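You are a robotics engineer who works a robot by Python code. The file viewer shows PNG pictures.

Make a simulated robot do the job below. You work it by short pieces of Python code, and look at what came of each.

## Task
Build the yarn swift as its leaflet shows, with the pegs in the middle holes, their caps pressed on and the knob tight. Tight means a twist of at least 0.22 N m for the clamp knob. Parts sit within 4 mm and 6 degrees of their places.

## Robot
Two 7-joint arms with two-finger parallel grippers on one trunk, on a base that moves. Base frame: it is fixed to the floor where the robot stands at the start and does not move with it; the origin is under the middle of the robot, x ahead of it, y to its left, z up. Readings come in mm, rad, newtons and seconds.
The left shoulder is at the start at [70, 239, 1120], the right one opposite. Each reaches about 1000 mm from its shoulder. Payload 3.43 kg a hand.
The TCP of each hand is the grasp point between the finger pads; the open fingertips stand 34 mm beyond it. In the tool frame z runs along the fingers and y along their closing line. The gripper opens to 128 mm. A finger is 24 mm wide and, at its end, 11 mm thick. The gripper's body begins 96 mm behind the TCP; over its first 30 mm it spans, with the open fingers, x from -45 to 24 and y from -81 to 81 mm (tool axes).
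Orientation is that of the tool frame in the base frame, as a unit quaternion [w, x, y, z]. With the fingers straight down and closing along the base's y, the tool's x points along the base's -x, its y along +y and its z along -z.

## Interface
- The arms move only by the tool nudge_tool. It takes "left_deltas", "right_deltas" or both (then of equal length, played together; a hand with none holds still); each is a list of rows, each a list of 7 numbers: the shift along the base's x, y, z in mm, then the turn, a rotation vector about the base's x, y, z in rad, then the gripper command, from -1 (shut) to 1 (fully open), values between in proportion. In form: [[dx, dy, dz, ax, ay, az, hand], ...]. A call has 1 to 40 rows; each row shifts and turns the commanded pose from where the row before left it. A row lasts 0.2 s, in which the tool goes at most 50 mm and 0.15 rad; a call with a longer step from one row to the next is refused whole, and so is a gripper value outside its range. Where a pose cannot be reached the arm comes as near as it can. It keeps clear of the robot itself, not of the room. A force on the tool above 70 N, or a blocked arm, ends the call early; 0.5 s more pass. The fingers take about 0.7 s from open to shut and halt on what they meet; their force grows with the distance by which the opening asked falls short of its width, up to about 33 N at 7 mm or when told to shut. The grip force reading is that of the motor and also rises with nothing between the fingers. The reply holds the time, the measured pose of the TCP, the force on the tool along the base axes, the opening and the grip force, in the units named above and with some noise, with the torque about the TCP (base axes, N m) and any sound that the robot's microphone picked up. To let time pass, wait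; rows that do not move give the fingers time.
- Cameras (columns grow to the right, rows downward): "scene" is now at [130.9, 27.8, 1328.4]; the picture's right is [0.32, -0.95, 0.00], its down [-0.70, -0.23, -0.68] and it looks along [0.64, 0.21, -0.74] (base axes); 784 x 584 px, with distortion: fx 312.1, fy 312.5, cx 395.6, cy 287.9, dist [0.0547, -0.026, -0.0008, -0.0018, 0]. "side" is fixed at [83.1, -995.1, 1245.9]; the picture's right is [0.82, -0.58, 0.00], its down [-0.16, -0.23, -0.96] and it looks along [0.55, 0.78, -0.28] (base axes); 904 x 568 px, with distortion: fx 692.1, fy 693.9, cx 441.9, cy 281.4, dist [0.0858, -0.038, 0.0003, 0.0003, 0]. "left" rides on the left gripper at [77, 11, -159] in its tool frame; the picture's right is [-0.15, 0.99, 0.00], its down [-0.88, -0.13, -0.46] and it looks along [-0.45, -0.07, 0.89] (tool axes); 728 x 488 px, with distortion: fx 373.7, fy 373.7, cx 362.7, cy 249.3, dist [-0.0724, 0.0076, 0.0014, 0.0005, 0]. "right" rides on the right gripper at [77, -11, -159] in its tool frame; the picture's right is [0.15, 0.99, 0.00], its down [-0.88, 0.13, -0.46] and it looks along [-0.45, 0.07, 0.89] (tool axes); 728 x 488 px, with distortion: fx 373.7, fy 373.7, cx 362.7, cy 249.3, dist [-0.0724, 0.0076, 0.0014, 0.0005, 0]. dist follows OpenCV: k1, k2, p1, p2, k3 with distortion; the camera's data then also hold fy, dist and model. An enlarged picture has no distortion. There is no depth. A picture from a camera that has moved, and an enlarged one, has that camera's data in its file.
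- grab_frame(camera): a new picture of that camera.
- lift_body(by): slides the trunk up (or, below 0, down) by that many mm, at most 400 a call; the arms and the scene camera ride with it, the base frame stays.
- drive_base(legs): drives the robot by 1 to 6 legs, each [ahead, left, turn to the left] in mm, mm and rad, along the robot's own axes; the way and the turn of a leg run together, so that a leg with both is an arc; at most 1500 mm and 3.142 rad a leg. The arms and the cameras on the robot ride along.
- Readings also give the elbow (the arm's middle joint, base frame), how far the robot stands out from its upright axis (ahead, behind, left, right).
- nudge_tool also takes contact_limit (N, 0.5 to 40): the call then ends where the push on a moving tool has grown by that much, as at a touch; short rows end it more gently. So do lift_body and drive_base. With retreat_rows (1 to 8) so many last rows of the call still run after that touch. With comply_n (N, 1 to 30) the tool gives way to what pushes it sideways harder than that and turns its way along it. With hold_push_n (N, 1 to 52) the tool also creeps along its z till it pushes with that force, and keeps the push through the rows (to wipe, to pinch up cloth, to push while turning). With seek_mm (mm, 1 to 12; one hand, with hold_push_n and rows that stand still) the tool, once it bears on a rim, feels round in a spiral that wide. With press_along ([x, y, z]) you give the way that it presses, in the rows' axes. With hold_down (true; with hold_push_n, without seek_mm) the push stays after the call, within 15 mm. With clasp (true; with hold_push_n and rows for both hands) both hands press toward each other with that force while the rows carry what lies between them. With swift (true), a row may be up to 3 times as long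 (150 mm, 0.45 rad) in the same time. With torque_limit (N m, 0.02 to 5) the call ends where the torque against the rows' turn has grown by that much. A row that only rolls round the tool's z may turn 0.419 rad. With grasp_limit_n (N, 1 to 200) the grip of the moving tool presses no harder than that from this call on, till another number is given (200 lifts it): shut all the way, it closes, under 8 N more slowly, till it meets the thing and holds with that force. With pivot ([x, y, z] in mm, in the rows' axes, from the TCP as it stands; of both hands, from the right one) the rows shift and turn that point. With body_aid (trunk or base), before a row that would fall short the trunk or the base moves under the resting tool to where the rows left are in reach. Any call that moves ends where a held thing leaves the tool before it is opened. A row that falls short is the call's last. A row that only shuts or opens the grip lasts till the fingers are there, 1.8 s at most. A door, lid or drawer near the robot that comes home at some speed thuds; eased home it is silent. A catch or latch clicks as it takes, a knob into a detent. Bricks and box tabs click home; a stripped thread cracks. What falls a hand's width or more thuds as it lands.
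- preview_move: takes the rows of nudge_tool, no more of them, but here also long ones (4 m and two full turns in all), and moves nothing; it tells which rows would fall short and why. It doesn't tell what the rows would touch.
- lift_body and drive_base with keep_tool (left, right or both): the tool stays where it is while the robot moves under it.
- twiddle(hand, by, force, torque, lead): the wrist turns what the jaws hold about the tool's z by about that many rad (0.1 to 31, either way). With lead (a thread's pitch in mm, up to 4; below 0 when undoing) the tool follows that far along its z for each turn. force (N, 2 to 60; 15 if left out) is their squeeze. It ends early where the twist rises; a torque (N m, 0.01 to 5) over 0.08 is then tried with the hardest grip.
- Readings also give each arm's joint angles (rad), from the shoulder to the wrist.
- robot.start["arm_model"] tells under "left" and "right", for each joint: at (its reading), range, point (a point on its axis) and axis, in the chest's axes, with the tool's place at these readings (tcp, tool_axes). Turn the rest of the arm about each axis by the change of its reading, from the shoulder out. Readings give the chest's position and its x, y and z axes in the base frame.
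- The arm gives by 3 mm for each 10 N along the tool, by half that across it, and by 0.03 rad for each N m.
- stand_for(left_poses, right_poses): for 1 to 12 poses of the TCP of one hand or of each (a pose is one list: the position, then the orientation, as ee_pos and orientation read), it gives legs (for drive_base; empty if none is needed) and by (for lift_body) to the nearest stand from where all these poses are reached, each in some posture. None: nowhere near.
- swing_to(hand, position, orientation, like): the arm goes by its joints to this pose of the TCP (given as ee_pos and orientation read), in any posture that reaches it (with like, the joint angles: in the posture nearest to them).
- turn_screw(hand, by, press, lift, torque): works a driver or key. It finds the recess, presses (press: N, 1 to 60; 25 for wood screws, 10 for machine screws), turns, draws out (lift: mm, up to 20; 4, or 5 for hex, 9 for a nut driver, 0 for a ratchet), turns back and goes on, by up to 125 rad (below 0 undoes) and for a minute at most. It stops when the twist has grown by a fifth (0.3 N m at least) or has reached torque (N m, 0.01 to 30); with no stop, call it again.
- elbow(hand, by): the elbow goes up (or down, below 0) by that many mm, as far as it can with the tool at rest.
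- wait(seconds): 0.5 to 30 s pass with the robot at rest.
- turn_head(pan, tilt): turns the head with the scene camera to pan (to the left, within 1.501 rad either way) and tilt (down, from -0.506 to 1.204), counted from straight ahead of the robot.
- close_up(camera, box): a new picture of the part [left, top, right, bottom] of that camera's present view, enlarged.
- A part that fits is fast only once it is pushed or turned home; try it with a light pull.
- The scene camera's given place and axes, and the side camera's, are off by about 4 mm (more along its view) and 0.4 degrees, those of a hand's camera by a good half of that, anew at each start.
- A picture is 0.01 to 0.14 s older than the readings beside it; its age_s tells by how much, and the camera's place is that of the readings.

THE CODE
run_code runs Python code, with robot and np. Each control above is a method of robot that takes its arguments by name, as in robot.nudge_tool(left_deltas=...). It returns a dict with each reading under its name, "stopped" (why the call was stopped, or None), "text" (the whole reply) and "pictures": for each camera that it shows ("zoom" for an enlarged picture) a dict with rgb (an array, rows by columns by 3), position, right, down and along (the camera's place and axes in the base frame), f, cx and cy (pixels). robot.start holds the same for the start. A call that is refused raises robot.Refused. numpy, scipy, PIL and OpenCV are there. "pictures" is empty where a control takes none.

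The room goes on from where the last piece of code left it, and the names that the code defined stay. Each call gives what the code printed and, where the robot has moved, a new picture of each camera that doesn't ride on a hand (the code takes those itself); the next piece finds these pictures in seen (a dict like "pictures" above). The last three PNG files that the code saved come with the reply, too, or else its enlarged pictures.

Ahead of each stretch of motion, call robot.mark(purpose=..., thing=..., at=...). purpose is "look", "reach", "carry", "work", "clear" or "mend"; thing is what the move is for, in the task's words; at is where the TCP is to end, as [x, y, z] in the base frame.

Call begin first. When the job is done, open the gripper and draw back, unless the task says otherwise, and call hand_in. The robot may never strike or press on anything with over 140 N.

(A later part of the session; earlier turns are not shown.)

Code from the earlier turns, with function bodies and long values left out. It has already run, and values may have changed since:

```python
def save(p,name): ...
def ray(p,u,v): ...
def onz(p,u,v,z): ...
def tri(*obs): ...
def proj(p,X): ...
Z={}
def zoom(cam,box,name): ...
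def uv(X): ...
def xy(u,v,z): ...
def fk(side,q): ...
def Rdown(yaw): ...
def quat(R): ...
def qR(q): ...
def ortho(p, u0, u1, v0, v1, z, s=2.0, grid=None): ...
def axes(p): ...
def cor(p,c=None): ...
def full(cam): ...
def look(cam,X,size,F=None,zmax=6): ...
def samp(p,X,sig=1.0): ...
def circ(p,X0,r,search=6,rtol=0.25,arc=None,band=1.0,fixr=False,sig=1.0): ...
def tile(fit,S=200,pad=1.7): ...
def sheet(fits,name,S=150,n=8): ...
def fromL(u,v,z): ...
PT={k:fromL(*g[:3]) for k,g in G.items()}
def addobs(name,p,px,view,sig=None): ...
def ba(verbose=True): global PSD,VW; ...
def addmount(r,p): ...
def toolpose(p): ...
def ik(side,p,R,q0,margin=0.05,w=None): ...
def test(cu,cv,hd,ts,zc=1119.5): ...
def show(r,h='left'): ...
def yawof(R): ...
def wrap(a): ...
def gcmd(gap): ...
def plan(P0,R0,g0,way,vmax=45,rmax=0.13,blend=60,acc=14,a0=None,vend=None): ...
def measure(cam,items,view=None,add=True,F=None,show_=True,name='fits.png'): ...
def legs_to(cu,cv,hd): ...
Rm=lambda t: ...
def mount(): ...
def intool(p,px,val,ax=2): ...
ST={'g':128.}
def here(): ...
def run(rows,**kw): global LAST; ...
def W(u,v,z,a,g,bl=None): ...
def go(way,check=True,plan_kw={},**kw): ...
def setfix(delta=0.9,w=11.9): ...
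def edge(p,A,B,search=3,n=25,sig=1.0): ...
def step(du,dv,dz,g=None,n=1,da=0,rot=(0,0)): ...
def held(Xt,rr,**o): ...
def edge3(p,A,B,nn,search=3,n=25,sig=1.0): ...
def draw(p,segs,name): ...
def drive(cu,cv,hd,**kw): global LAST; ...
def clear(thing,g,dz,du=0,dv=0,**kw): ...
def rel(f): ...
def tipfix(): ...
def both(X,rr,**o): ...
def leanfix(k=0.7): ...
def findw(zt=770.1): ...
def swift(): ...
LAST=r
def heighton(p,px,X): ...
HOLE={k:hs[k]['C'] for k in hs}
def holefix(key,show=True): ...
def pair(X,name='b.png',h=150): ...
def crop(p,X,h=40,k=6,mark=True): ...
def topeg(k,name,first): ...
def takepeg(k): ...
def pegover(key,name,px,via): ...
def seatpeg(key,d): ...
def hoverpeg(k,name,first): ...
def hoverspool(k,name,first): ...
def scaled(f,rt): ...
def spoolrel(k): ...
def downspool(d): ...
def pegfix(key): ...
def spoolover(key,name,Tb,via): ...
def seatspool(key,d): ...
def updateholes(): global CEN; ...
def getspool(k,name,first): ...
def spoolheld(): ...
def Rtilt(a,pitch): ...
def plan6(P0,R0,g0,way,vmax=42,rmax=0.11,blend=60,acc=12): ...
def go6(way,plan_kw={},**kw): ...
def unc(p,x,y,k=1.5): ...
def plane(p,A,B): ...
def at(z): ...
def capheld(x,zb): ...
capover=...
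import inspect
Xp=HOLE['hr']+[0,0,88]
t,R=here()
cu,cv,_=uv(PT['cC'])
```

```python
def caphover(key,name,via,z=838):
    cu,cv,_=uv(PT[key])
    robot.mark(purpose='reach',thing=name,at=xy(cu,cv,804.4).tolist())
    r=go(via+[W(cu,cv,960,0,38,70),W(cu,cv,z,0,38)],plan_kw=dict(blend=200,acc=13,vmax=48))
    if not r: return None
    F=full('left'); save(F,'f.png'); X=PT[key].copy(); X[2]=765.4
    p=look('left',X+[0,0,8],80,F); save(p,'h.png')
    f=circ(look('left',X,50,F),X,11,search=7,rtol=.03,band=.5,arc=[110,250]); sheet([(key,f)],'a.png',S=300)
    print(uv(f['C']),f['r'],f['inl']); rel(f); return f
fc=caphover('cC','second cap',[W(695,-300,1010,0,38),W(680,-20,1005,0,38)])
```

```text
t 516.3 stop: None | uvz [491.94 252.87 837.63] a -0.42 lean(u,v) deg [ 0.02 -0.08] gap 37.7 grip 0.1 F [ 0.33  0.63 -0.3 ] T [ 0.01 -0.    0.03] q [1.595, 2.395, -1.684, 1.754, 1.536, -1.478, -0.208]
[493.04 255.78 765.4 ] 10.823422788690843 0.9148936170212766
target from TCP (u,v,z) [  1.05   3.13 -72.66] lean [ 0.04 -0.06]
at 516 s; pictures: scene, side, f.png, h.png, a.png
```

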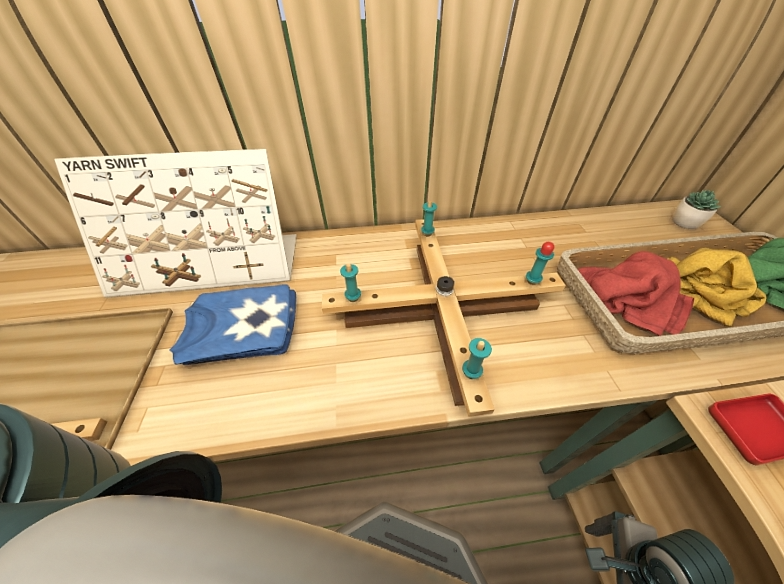

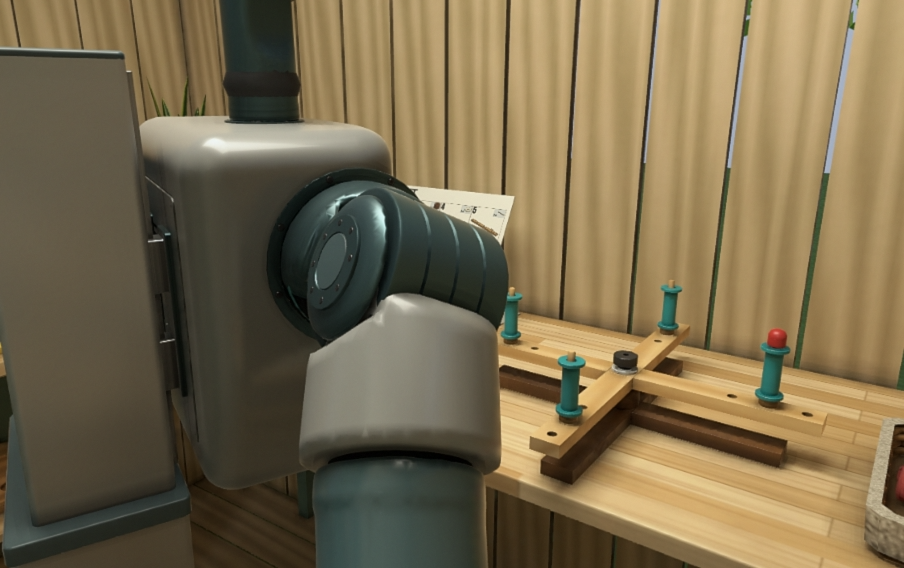

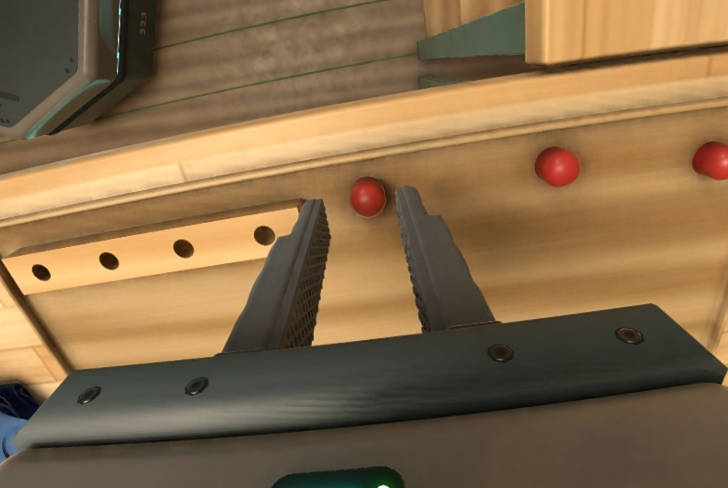

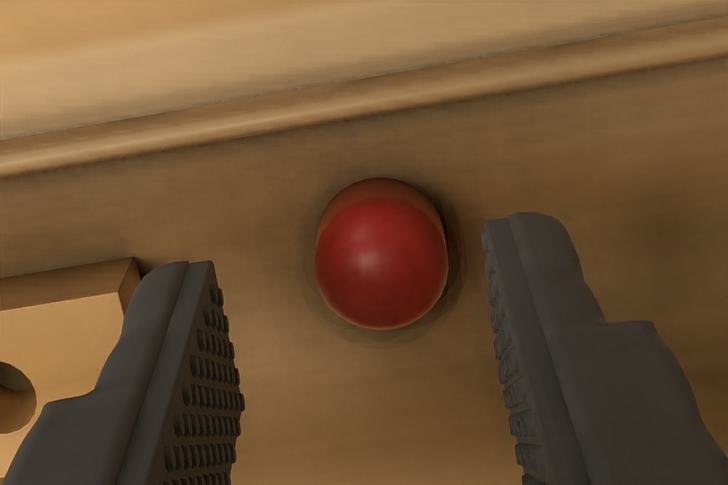

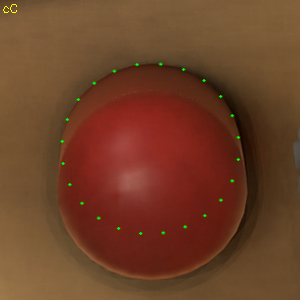

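```python
F=full('left'); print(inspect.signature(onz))
p=look('left',xy(493,255.8,773.4),80,F)
X=PT['cC'].copy(); X[2]=773.4
p=look('left',X,80,F)
print('rack foot',uv(onz(cor(p),135,258,765.4)),'rim',uv(onz(cor(p),380,116,765.4)))
for k,X in [('cB',xy(490,372,765.4)),('cA',xy(487,488,765.4))]:
    q=look('left',X,50,F)
    if q is None: print(k,'not seen'); continue
    f=circ(q,X,11,search=7,rtol=.03,band=.5,arc=[150,300]); Z[k]=f
    if f: print(k,uv(f['C']),f['r'],f['inl'])
sheet([(k,Z[k]) for k in ['cB','cA']],'a.png',S=300)
updateholes(); print({k:uv(v) for k,v in HOLE.items()})
```

```text
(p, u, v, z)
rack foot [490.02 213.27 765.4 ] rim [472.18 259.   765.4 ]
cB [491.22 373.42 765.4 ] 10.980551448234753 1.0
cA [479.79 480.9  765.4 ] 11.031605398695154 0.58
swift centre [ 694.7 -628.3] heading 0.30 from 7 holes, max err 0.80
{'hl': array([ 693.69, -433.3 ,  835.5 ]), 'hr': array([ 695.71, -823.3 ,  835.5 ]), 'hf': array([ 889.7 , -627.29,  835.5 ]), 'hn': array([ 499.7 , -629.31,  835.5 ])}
at 516 s; pictures: a.png
```

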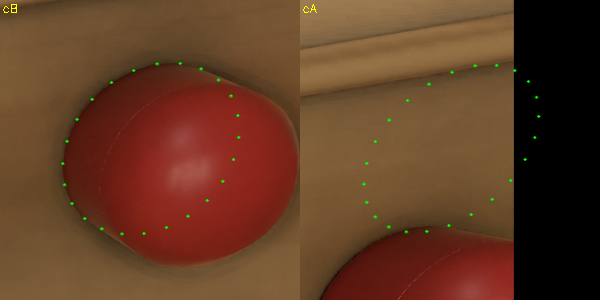

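```python
X=xy(501,480,765.4); f=circ(look('left',X,50,F),X,11,search=7,rtol=.03,band=.5,arc=[170,300]); print('cA',uv(f['C']),f['r'],f['inl']); Z['cA']=f
PT['cB']=Z['cB']['C'].copy(); PT['cA']=f['C'].copy()
d=rel(fc)
t,R=here()
rows=plan(t,R,ST['g'],[(t+xy(d[0],d[1],-14),0,34,6),(t+xy(d[0],d[1],804.4-uv(t)[2]),0,32)],acc=10)
r=run(rows)
f=capheld(0,39); sheet([('cC',f),('cA',Z['cA'])],'a.png',S=300)
```

```text
cA [500.79 478.84 765.4 ] 10.79911365661347 1.0
target from TCP (u,v,z) [  1.05   3.13 -72.66] lean [ 0.04 -0.06]
t 517.8 stop: None | uvz [491.87 256.18 805.36] a 0.17 lean(u,v) deg [ 0.01 -0.03] gap 32.9 grip 0.1 F [0.2  0.88 0.5 ] T [0.05 0.02 0.01] q [1.634, 2.388, -1.765, 1.73, 1.501, -1.429, -0.208]
held: tool axes [ 0.02  0.34 39.  ] world [491.31 255.95 766.33] r 10.97 rms 0.09 inl 0.89
at 518 s; pictures: scene, side, a.png
```

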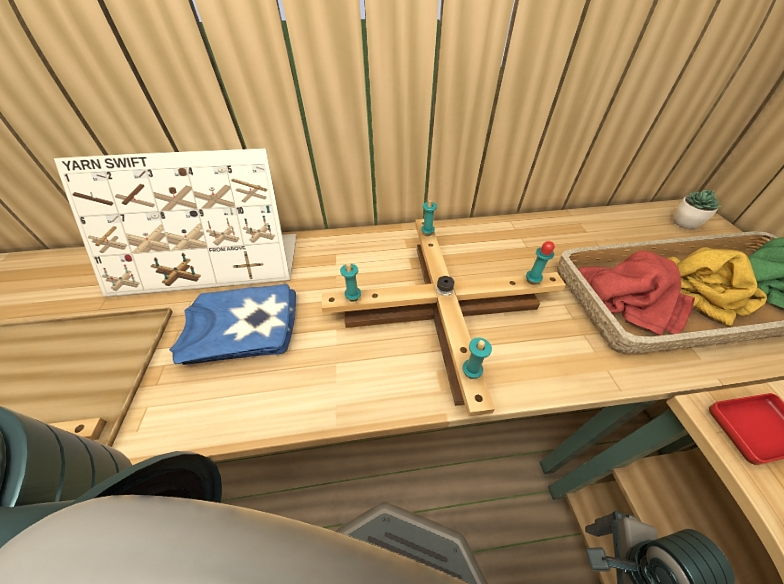

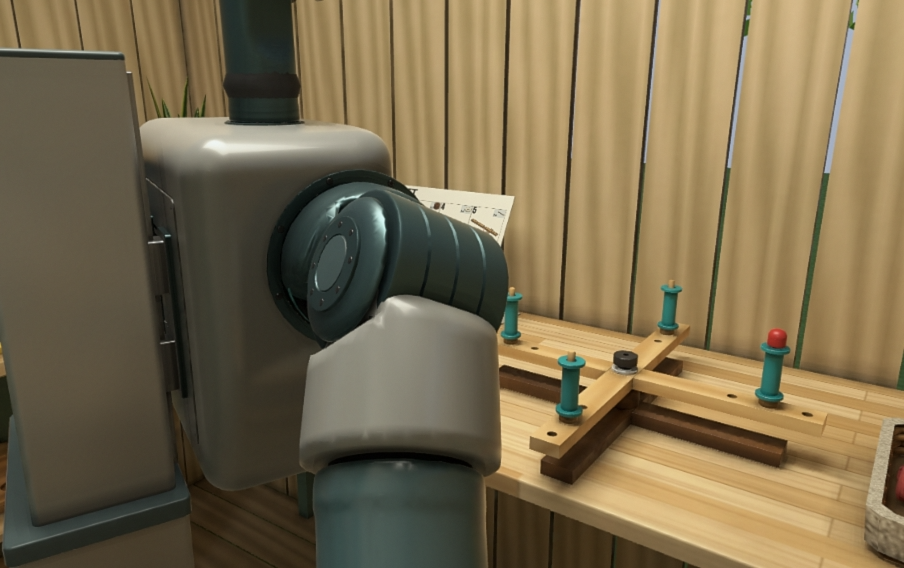

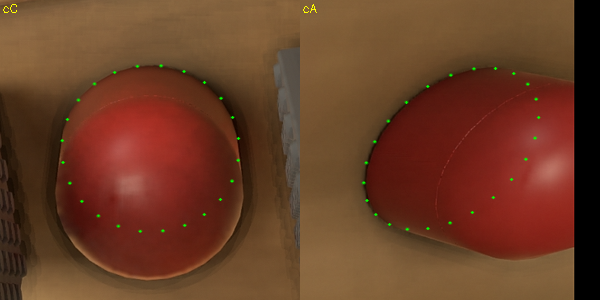

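```python
zs=[uv(toolpose(full('left'))[0])[2] for i in range(5)]; print(zs)
r=run(step(0,0,0,g=0))
zs+=[uv(toolpose(full('left'))[0])[2] for i in range(5)]; zb=np.mean(zs)-765.4
f=capheld(0,zb); Tc=f['T'].copy(); print(Tc)
assert 19<LAST['left_finger_gap']<23
ok=capover('hf','second cap',Tc,[W(680,-20,1010,0,0),W(750,-250,1012,0,0)])
```

```text
[np.float64(805.3281418468872), np.float64(805.3281418468872), np.float64(805.3281418468872), np.float64(805.3281418468872), np.float64(805.3281418468872)]
t 518.4 stop: None | uvz [491.68 256.04 805.31] a 0.17 lean(u,v) deg [-0.   -0.09] gap 20.9 grip 33.4 F [0.38 0.18 0.  ] T [-0.02  0.02  0.03] q [1.634, 2.388, -1.765, 1.73, 1.501, -1.429, -0.208]
   >> left_mean force: [0.06, -0.08, 0.22]
held: tool axes [-0.48 -0.05 39.93] world [491.57 255.41 765.4 ] r 10.97 rms 0.09 inl 0.91
[-0.48 -0.05 39.93]
t 525.1 stop: None | uvz [ 890.9  -627.32  975.52] a 0.13 lean(u,v) deg [-0.03  0.03] gap 20.9 grip 33.3 F [-0.23 -0.34  0.4 ] T [-0.01  0.03  0.02] q [1.674, 0.323, -1.491, 1.025, 1.595, -1.717, 1.147]
at 525 s; pictures: scene, side, h.png, b.png
```

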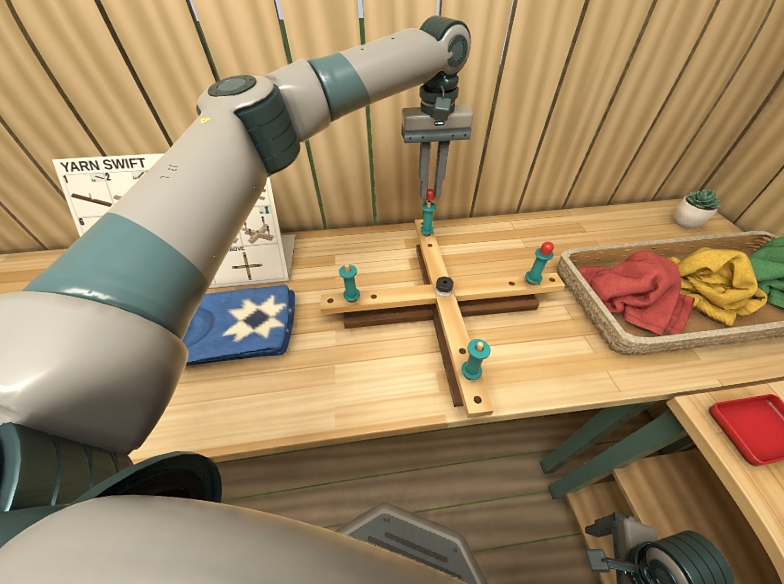

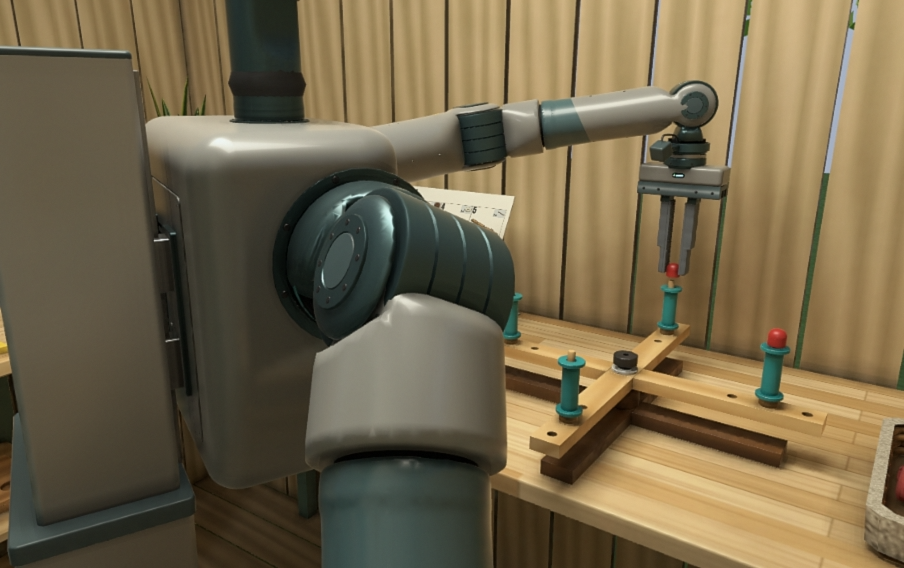

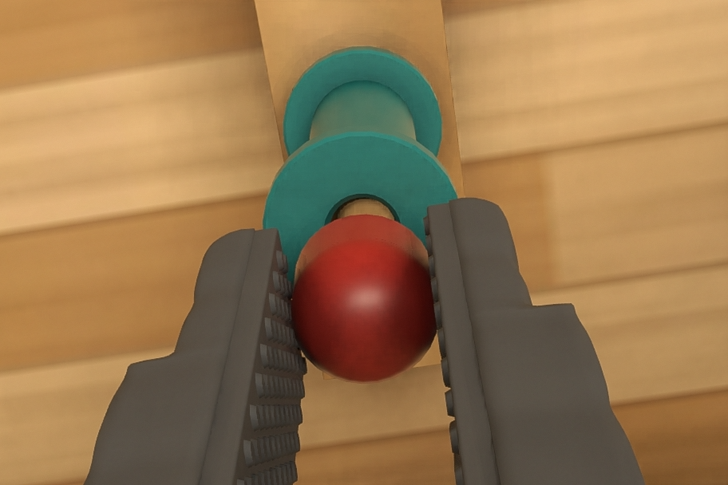

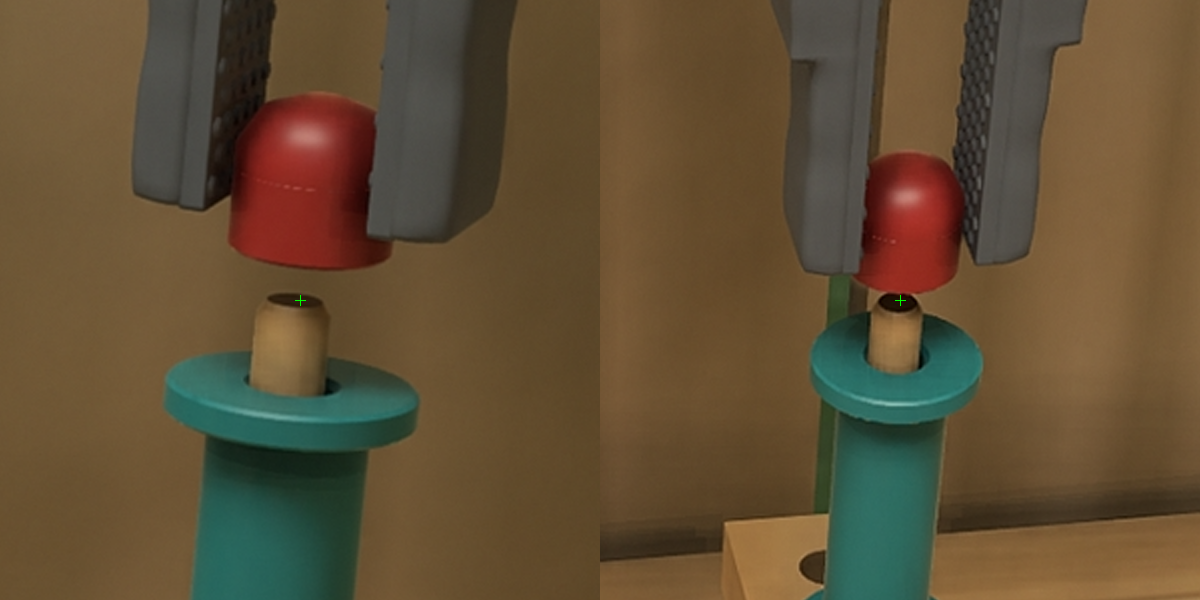

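```python
def capalign(key,Tc):
    f=capheld(Tc[0],Tc[2]); X=HOLE[key].copy(); X[2]=915.5
    g=circ(look('left',X,50),X,16.9,search=4,rtol=0.03,band=0.6,arc=[110,250]); print('flange',uv(g['C']),g['r'],g['inl'])
    X2=g['C'].copy()
    g2=circ(look('left',X,30),X2,6.55,search=1.5,rtol=0.0,band=0.3,arc=[120,240],fixr=True); print('bore',uv(g2['C']),g2['r'],g2['inl'])
    g3=circ(look('left',X,30),g2['C'],5.0,search=1.0,rtol=0.0,band=0.3,arc=[130,230],fixr=True); print('peg',uv(g3['C']),g3['r'],g3['inl'])
    sheet([('cap',f),('fl',g),('bore',g2),('peg',g3)],'a.png',S=300)
    d=uv(g3['C']-f['C']); print('peg - cap',d); return d
dd=capalign('hf',Tc)
```

```text
held: tool axes [-0.57 -0.12 39.93] world [ 891.76 -627.08  935.6 ] r 10.97 rms 0.04 inl 1.00
flange [ 890.11 -627.17  915.5 ] 16.925064159608677 0.9574468085106383
bore [ 890.28 -627.19  915.5 ] 6.55 1.0
peg [ 889.73 -626.74  915.5 ] 5.0 1.0
peg - cap [ -2.04   0.34 -20.1 ]
at 525 s; pictures: a.png
```

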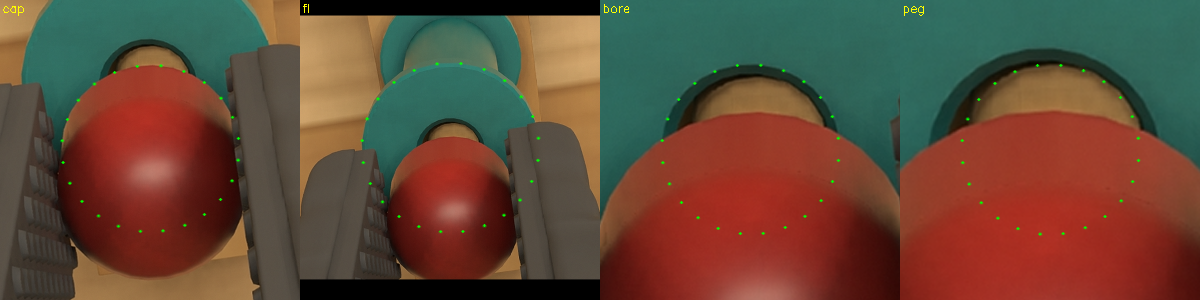

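```python
def capdown(key,name,du,dv,Tc):
    t,R=here(); u,v,z=uv(t); zend=918.3+Tc[2]-2.6
    robot.mark(purpose='carry',thing=name,at=xy(u+du,v+dv,918.3+Tc[2]).tolist())
    d1=min(3.5,z-Tc[2]-930-2); rest=z-d1-zend
    return run(step(du,dv,-d1,g=0)+step(0,0,-rest,g=0,n=8),contact_limit=7)
r=capdown('hf','second cap',-1.8,0.5,Tc)
Xp=HOLE['hf']+[0,0,88]
if 'snap' in r['text']:
    t,R=here(); robot.mark(purpose='work',thing='second cap',at=(t-[0,0,1]).tolist())
    r=run(step(0,0,0,g=0,n=5),hold_push_n=14); f=capheld(Tc[0],Tc[2])
Z['pressed']=pair(Xp,h=200);
```

```text
t 527.4 stop: None | uvz [ 888.8  -626.66  958.48] a 0.10 lean(u,v) deg [ 0.12 -0.01] gap 20.9 grip 32.8 F [ 1.66 -0.69  3.1 ] T [-0.03 -0.08  0.  ] q [1.648, 0.335, -1.491, 1.054, 1.58, -1.695, 1.162]
   >> heard: snap
t 528.6 stop: None | uvz [ 889.17 -626.39  957.84] a 0.19 lean(u,v) deg [ 0.2 -0.1] gap 20.9 grip 33.0 F [ 0.6 -0.1 13. ] T [ 0.07 -0.    0.04] q [1.646, 0.333, -1.489, 1.049, 1.576, -1.693, 1.159]
   >> left_mean force: [0.66, -0.03, 9.83]
held: tool axes [-0.59 -0.11 39.93] world [ 889.67 -626.45  917.95] r 10.97 rms 0.02 inl 0.98
at 529 s; pictures: scene, side, b.png
```

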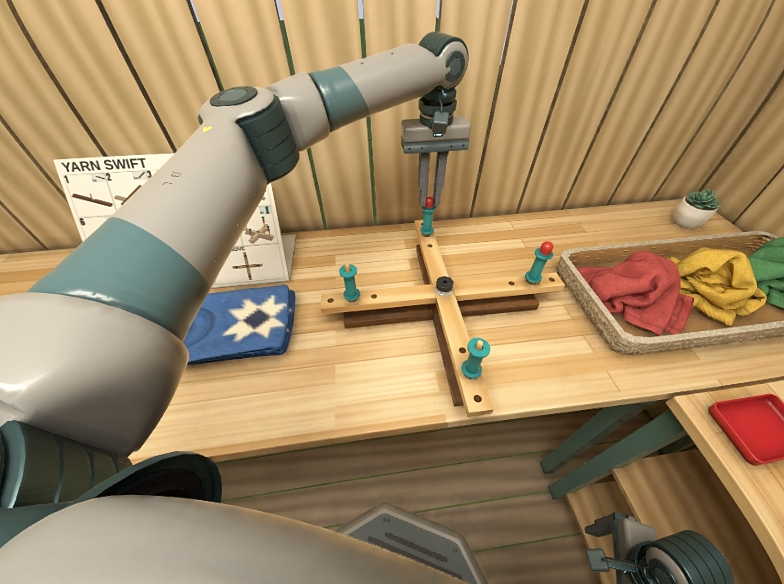

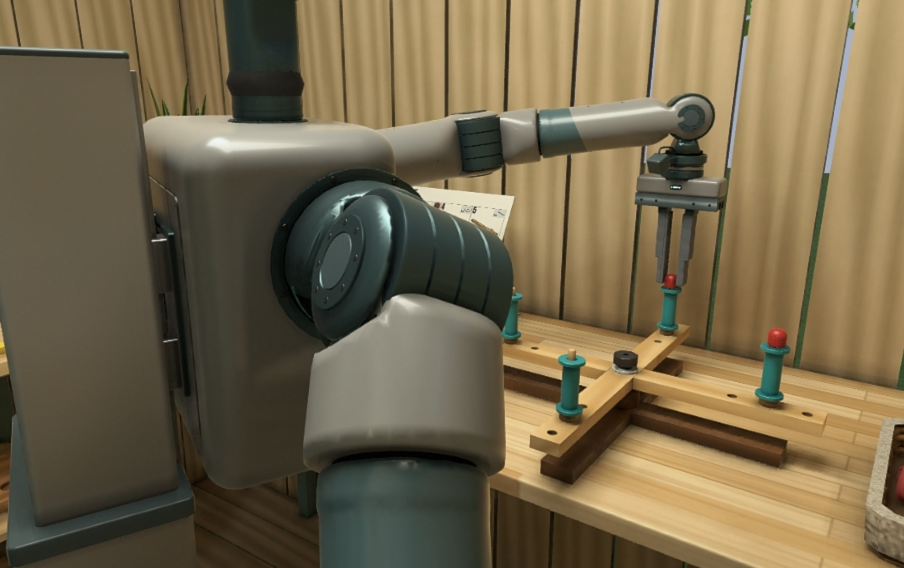

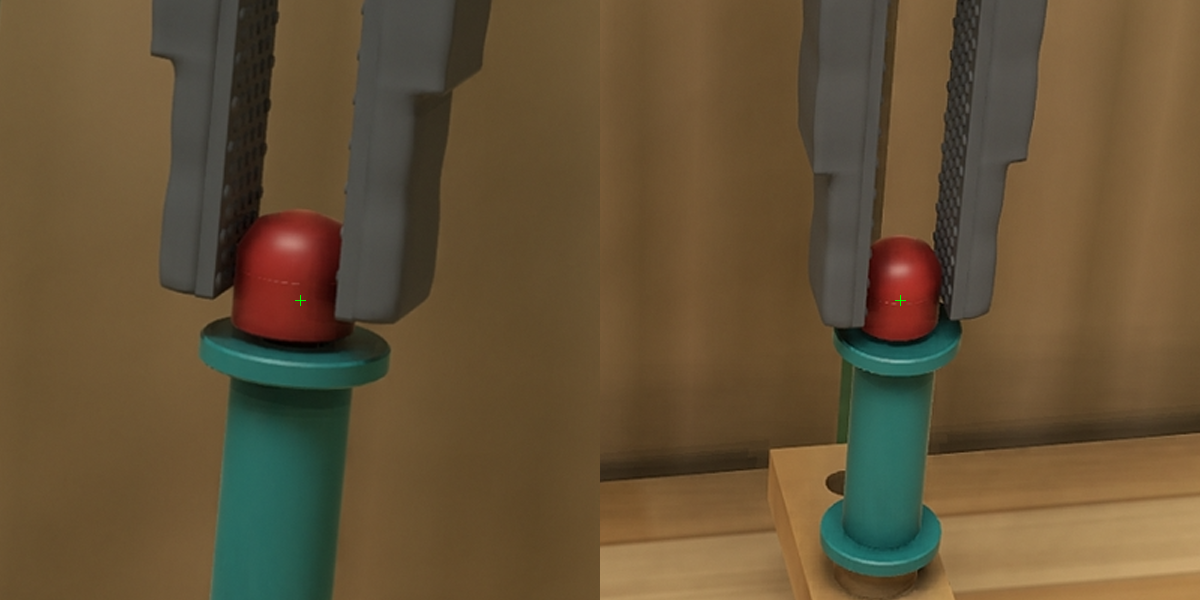

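```python
t,R=here()
robot.mark(purpose='work',thing='second cap',at=(t+[0,0,2]).tolist())
r=run(step(0,0,8.6,g=0,n=3),contact_limit=20)
Z['pulled']=pair(Xp,h=200);
```

```text
t 529.7 stop: None | uvz [ 888.42 -626.48  958.3 ] a 0.22 lean(u,v) deg [0.02 0.12] gap 20.9 grip 32.4 F [0.67 0.4  1.7 ] T [0.02 0.   0.03] q [1.646, 0.333, -1.485, 1.051, 1.576, -1.7, 1.162]
at 530 s; pictures: scene, side, b.png
```

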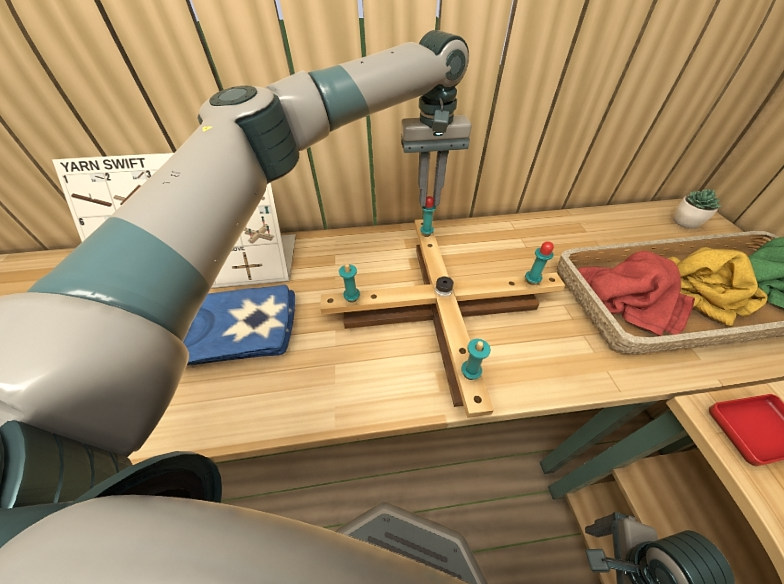

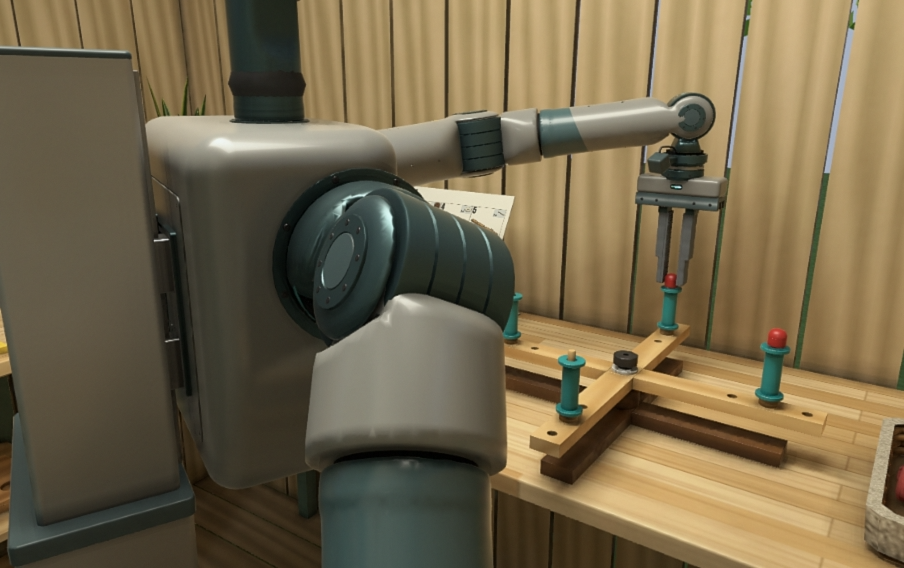

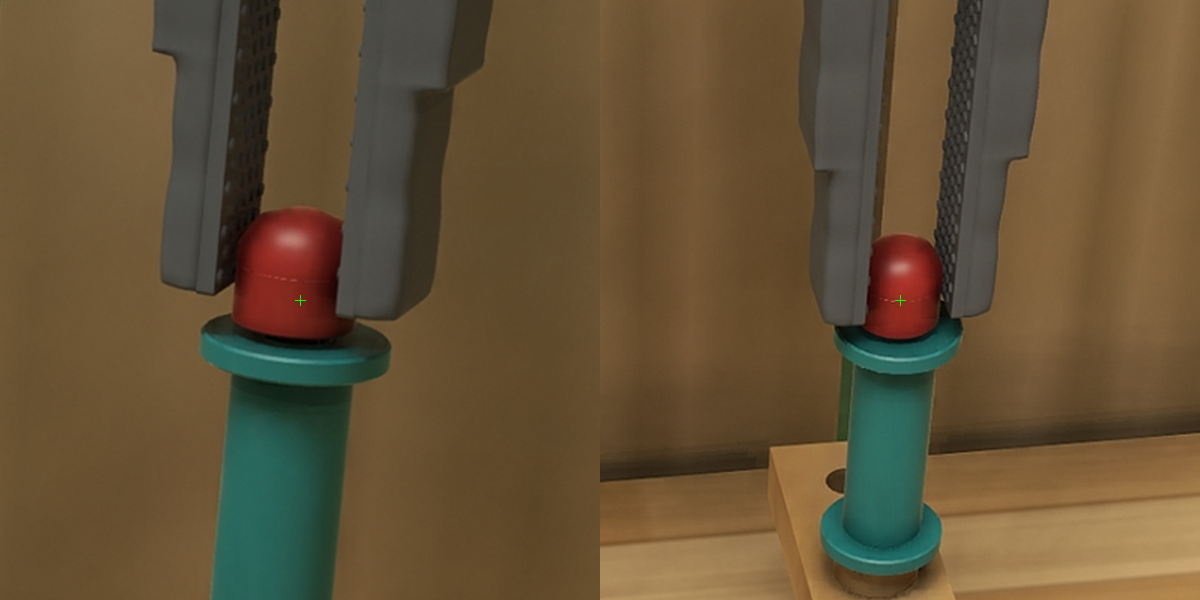

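```python
r=run(step(0,0,3.2,g=0,n=1),contact_limit=10)
Z['pulled']=pair(Xp,h=200);
```

```text
t 530.5 stop: None | uvz [ 888.72 -626.37  961.69] a 0.11 lean(u,v) deg [-0.08  0.09] gap 20.9 grip 33.1 F [-0.66  0.23 -0.3 ] T [-0.02  0.02 -0.02] q [1.649, 0.333, -1.482, 1.051, 1.578, -1.705, 1.161]
at 531 s; pictures: scene, side, b.png
```

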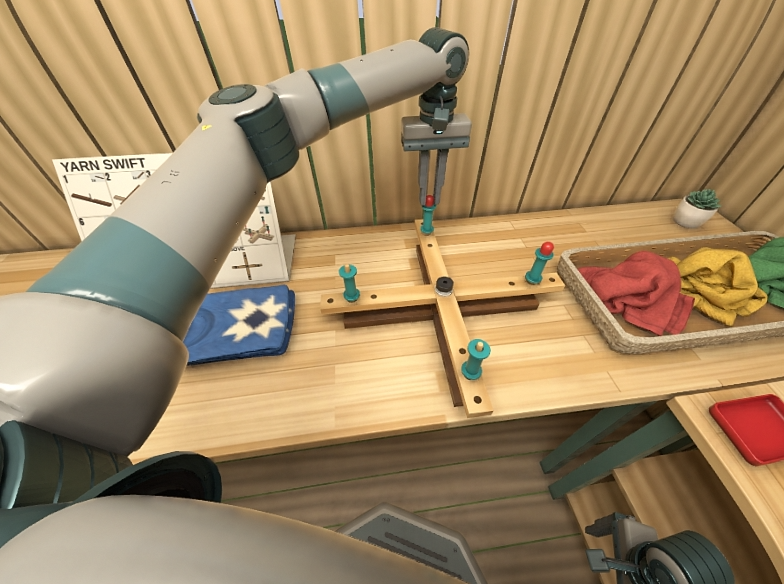

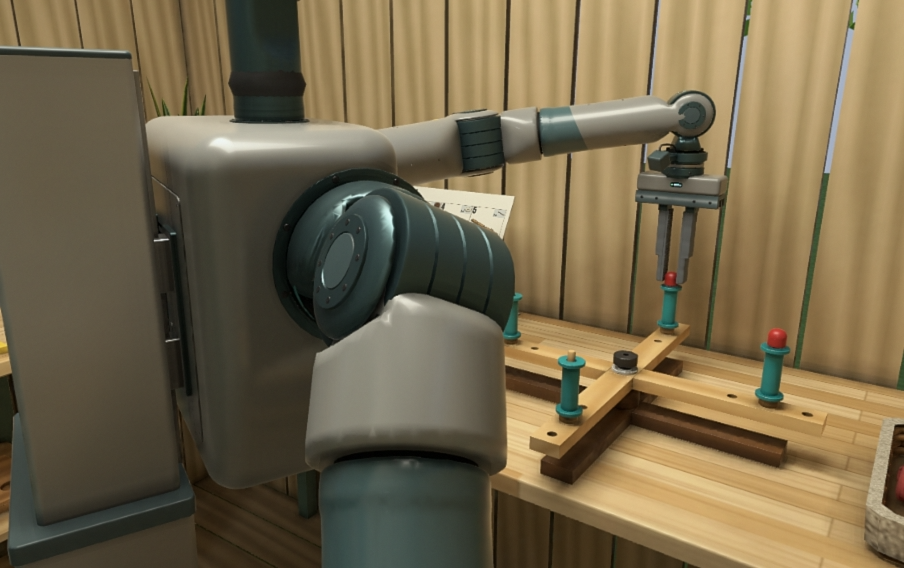

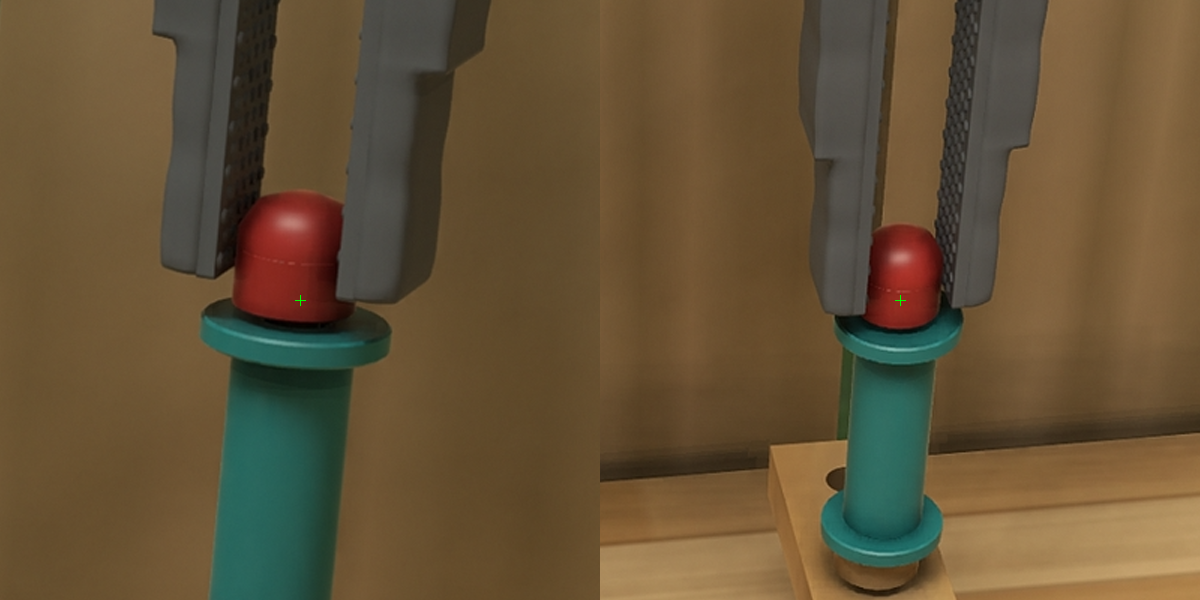

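```python
t,R=here()
robot.mark(purpose='work',thing='second cap',at=(t-[0,0,3.3]).tolist())
r=run(step(0,0,-4.6,g=0,n=2))
r=clear('second cap',38,52)
Z['cap2done']=pair(Xp,h=200)
fc=caphover('cB','third cap',[W(750,-250,1012,0,38),W(670,20,1005,0,38)])
```

```text
t 531.4 stop: None | uvz [ 887.75 -626.37  958.05] a 0.17 lean(u,v) deg [0.09 0.  ] gap 20.9 grip 33.2 F [ 0.5  -0.39  1.9 ] T [ 0.   -0.02  0.  ] q [1.644, 0.335, -1.484, 1.054, 1.574, -1.7, 1.164]
t 533.2 stop: None | uvz [ 887.77 -626.3  1009.12] a 0.14 lean(u,v) deg [0.03 0.05] gap 37.6 grip 0.0 F [-0.45 -0.69  0.5 ] T [-0.01  0.01  0.02] q [1.705, 0.316, -1.45, 1.011, 1.592, -1.773, 1.145]
t 540.0 stop: None | uvz [491.95 373.04 838.68] a 0.18 lean(u,v) deg [0.12 0.  ] gap 37.6 grip 0.1 F [-0.32  0.01  0.2 ] T [ 0.06  0.02 -0.01] q [1.583, 2.262, -1.693, 1.271, 1.595, -1.459, -0.553]
[490.31 373.44 765.4 ] 10.752497778801038 0.8936170212765957
target from TCP (u,v,z) [ -1.84   0.73 -73.56] lean [0.12 0.01]
at 540 s; pictures: scene, side, f.png, h.png, a.png
```

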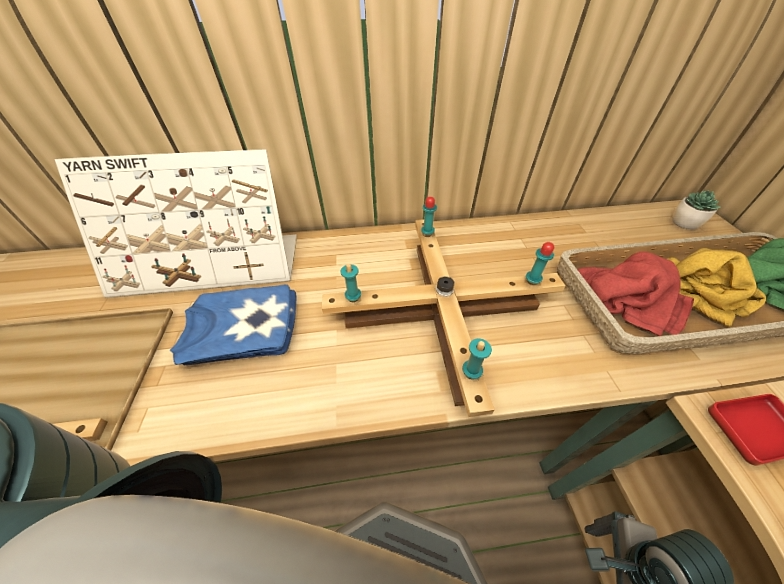

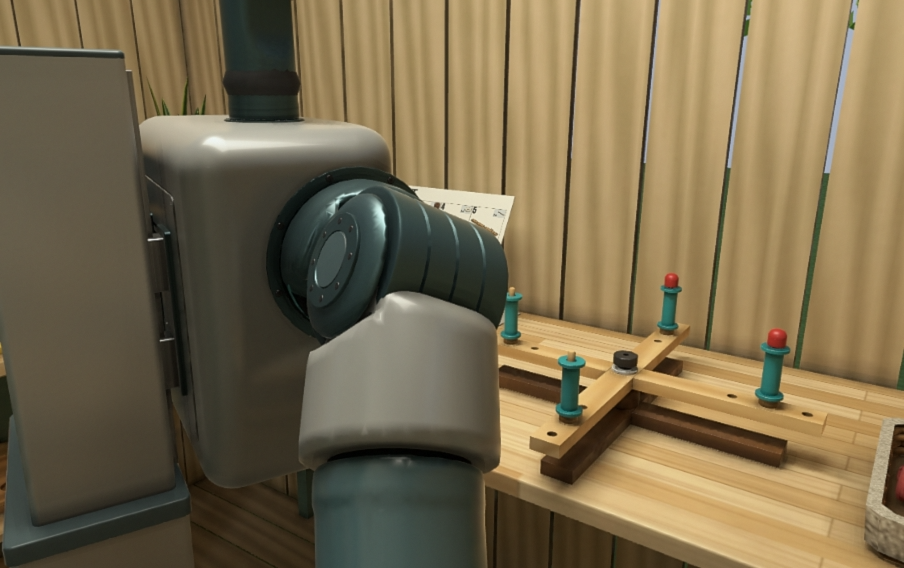

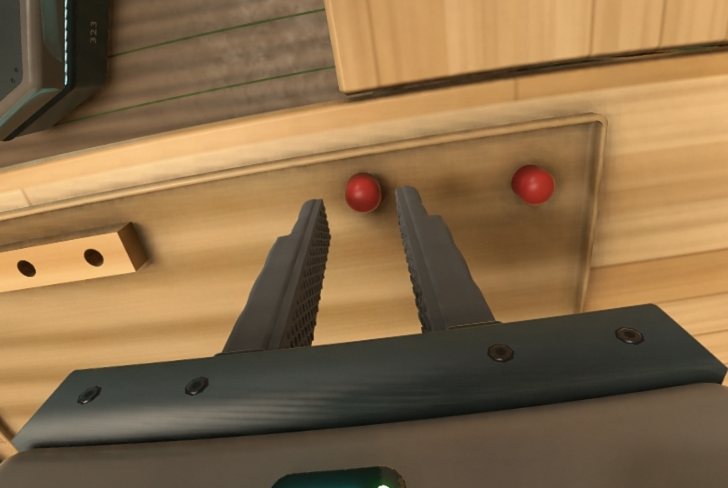

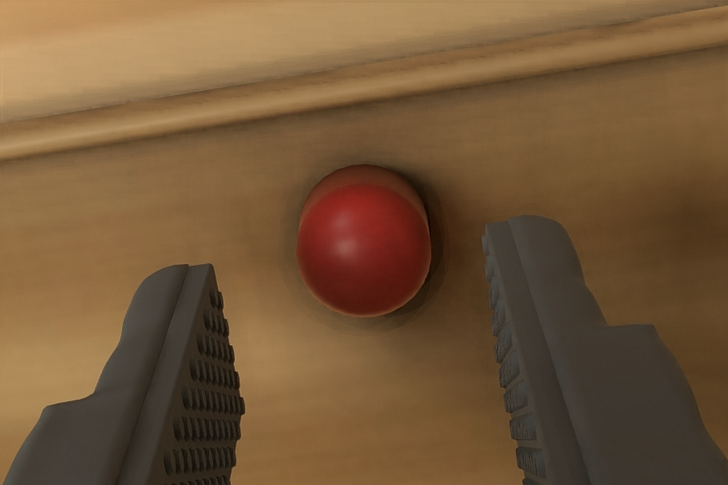

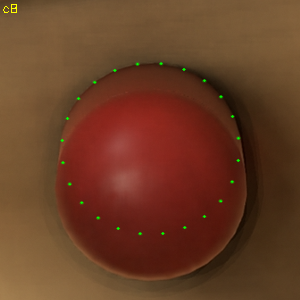

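```python
F=full('left'); X=PT['cA'].copy(); f=circ(look('left',X,50,F),X,11,search=5,rtol=.03,band=.5,arc=[150,300]); print('cA',uv(f['C']),f['r'],f['inl']); PT['cA']=f['C'].copy()
t,R=here(); au,av,_=uv(PT['cA'])
rows=plan(t,R,ST['g'],[W(au,av,850,0,38),W(au,av,804.4,0,38)])
print(robot.preview_move(left_deltas=rows)['text'])
d=rel(fc)
rows=plan(t,R,ST['g'],[(t+xy(d[0]+0.3,d[1],-14),0,34,6),(t+xy(d[0]+0.3,d[1],804.4-uv(t)[2]),0,32)],acc=10)
r=run(rows)
z1=uv(here()[0])[2]
f=capheld(0,z1-765.4); sheet([('cB',f)],'a.png',S=300)
```

```text
cA [500.18 479.35 765.4 ] 11.001112146920137 0.98
every row is in reach
target from TCP (u,v,z) [ -1.84   0.73 -73.56] lean [0.12 0.01]
t 541.5 stop: None | uvz [491.4  372.93 804.48] a -0.39 lean(u,v) deg [-0.03  0.22] gap 32.3 grip 0.0 F [-0.32 -0.31 -0.3 ] T [ 0.02 -0.01  0.01] q [1.632, 2.258, -1.78, 1.257, 1.58, -1.401, -0.567]
held: tool axes [ 0.31  0.24 39.08] world [490.79 373.3  765.48] r 10.97 rms 0.07 inl 0.93
at 542 s; pictures: scene, side, a.png
```

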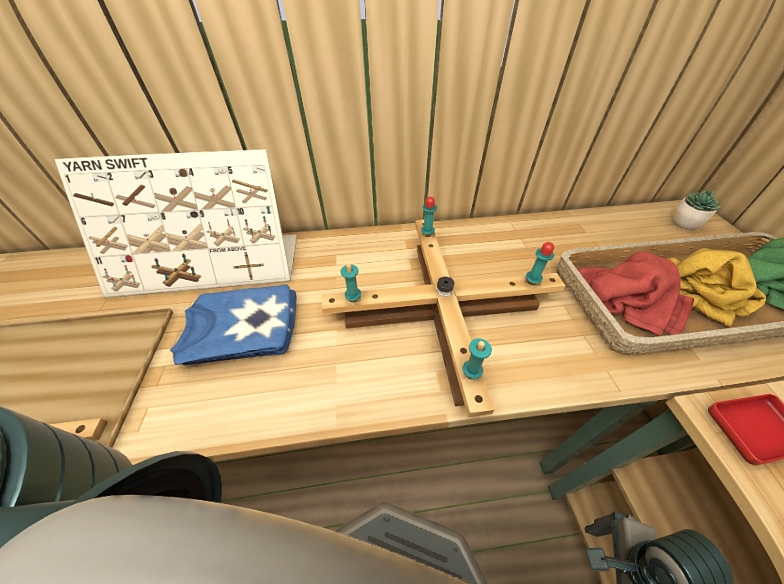

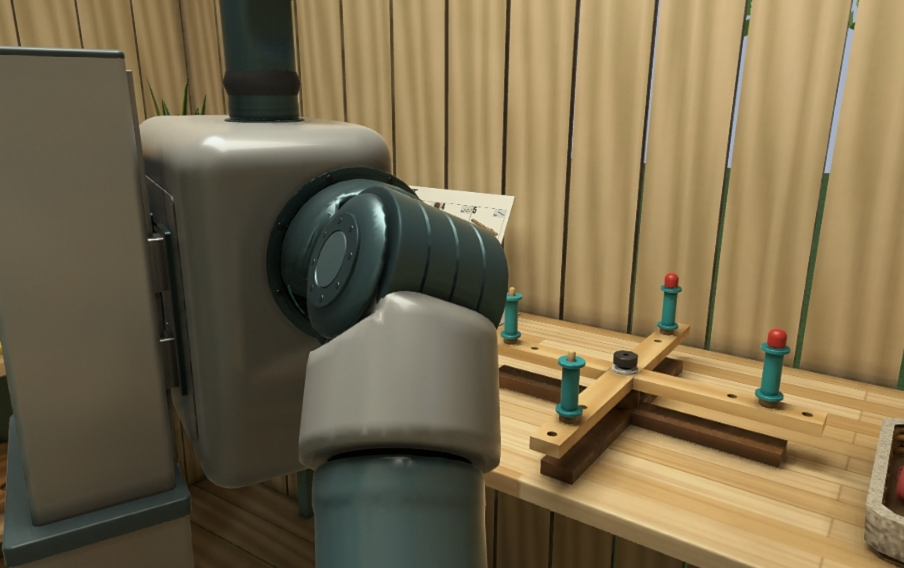

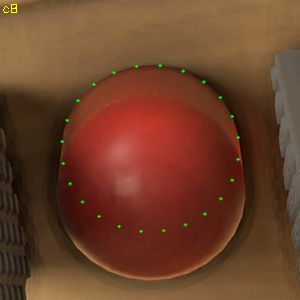

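```python
r=run(step(0,0,0,g=0))
zb=(z1+uv(here()[0])[2])/2-765.4
f=capheld(0,zb); Tc=f['T'].copy(); print(Tc)
assert 19<LAST['left_finger_gap']<23
ok=capover('hn','third cap',Tc,[W(680,-20,1010,0,0),W(670,-460,1012,0,0)])
if ok: dd=capalign('hn',Tc)
```

```text
t 542.1 stop: None | uvz [491.17 373.97 804.13] a -0.36 lean(u,v) deg [0.03 0.05] gap 21.0 grip 32.9 F [-0.26 -0.12 -0.1 ] T [-0.03  0.01  0.  ] q [1.634, 2.257, -1.782, 1.251, 1.581, -1.403, -0.571]
   >> left_mean force: [0.36, 0.12, -0.01]
held: tool axes [ 0.15 -0.15 38.9 ] world [490.96 374.59 766.15] r 10.97 rms 0.09 inl 0.89
[ 0.15 -0.15 38.9 ]
t 549.4 stop: None | uvz [ 499.62 -628.82  975.06] a 0.20 lean(u,v) deg [0.01 0.31] gap 21.0 grip 33.1 F [-0.34  0.23 -0.3 ] T [-0.02  0.02  0.03] q [1.724, 0.246, -1.447, 2.143, 1.785, -1.628, 2.353]
held: tool axes [ 0.01 -0.19 38.9 ] world [ 499.13 -629.39  936.01] r 10.97 rms 0.03 inl 0.98
flange [ 498.6  -630.57  915.5 ] 16.89181371678057 0.9574468085106383
bore [ 498.76 -630.6   915.5 ] 6.55 1.0
peg [ 497.95 -630.81  915.5 ] 5.0 0.9705882352941176
peg - cap [ -1.18  -1.42 -20.51]
at 549 s; pictures: scene, side, h.png, b.png, a.png
```

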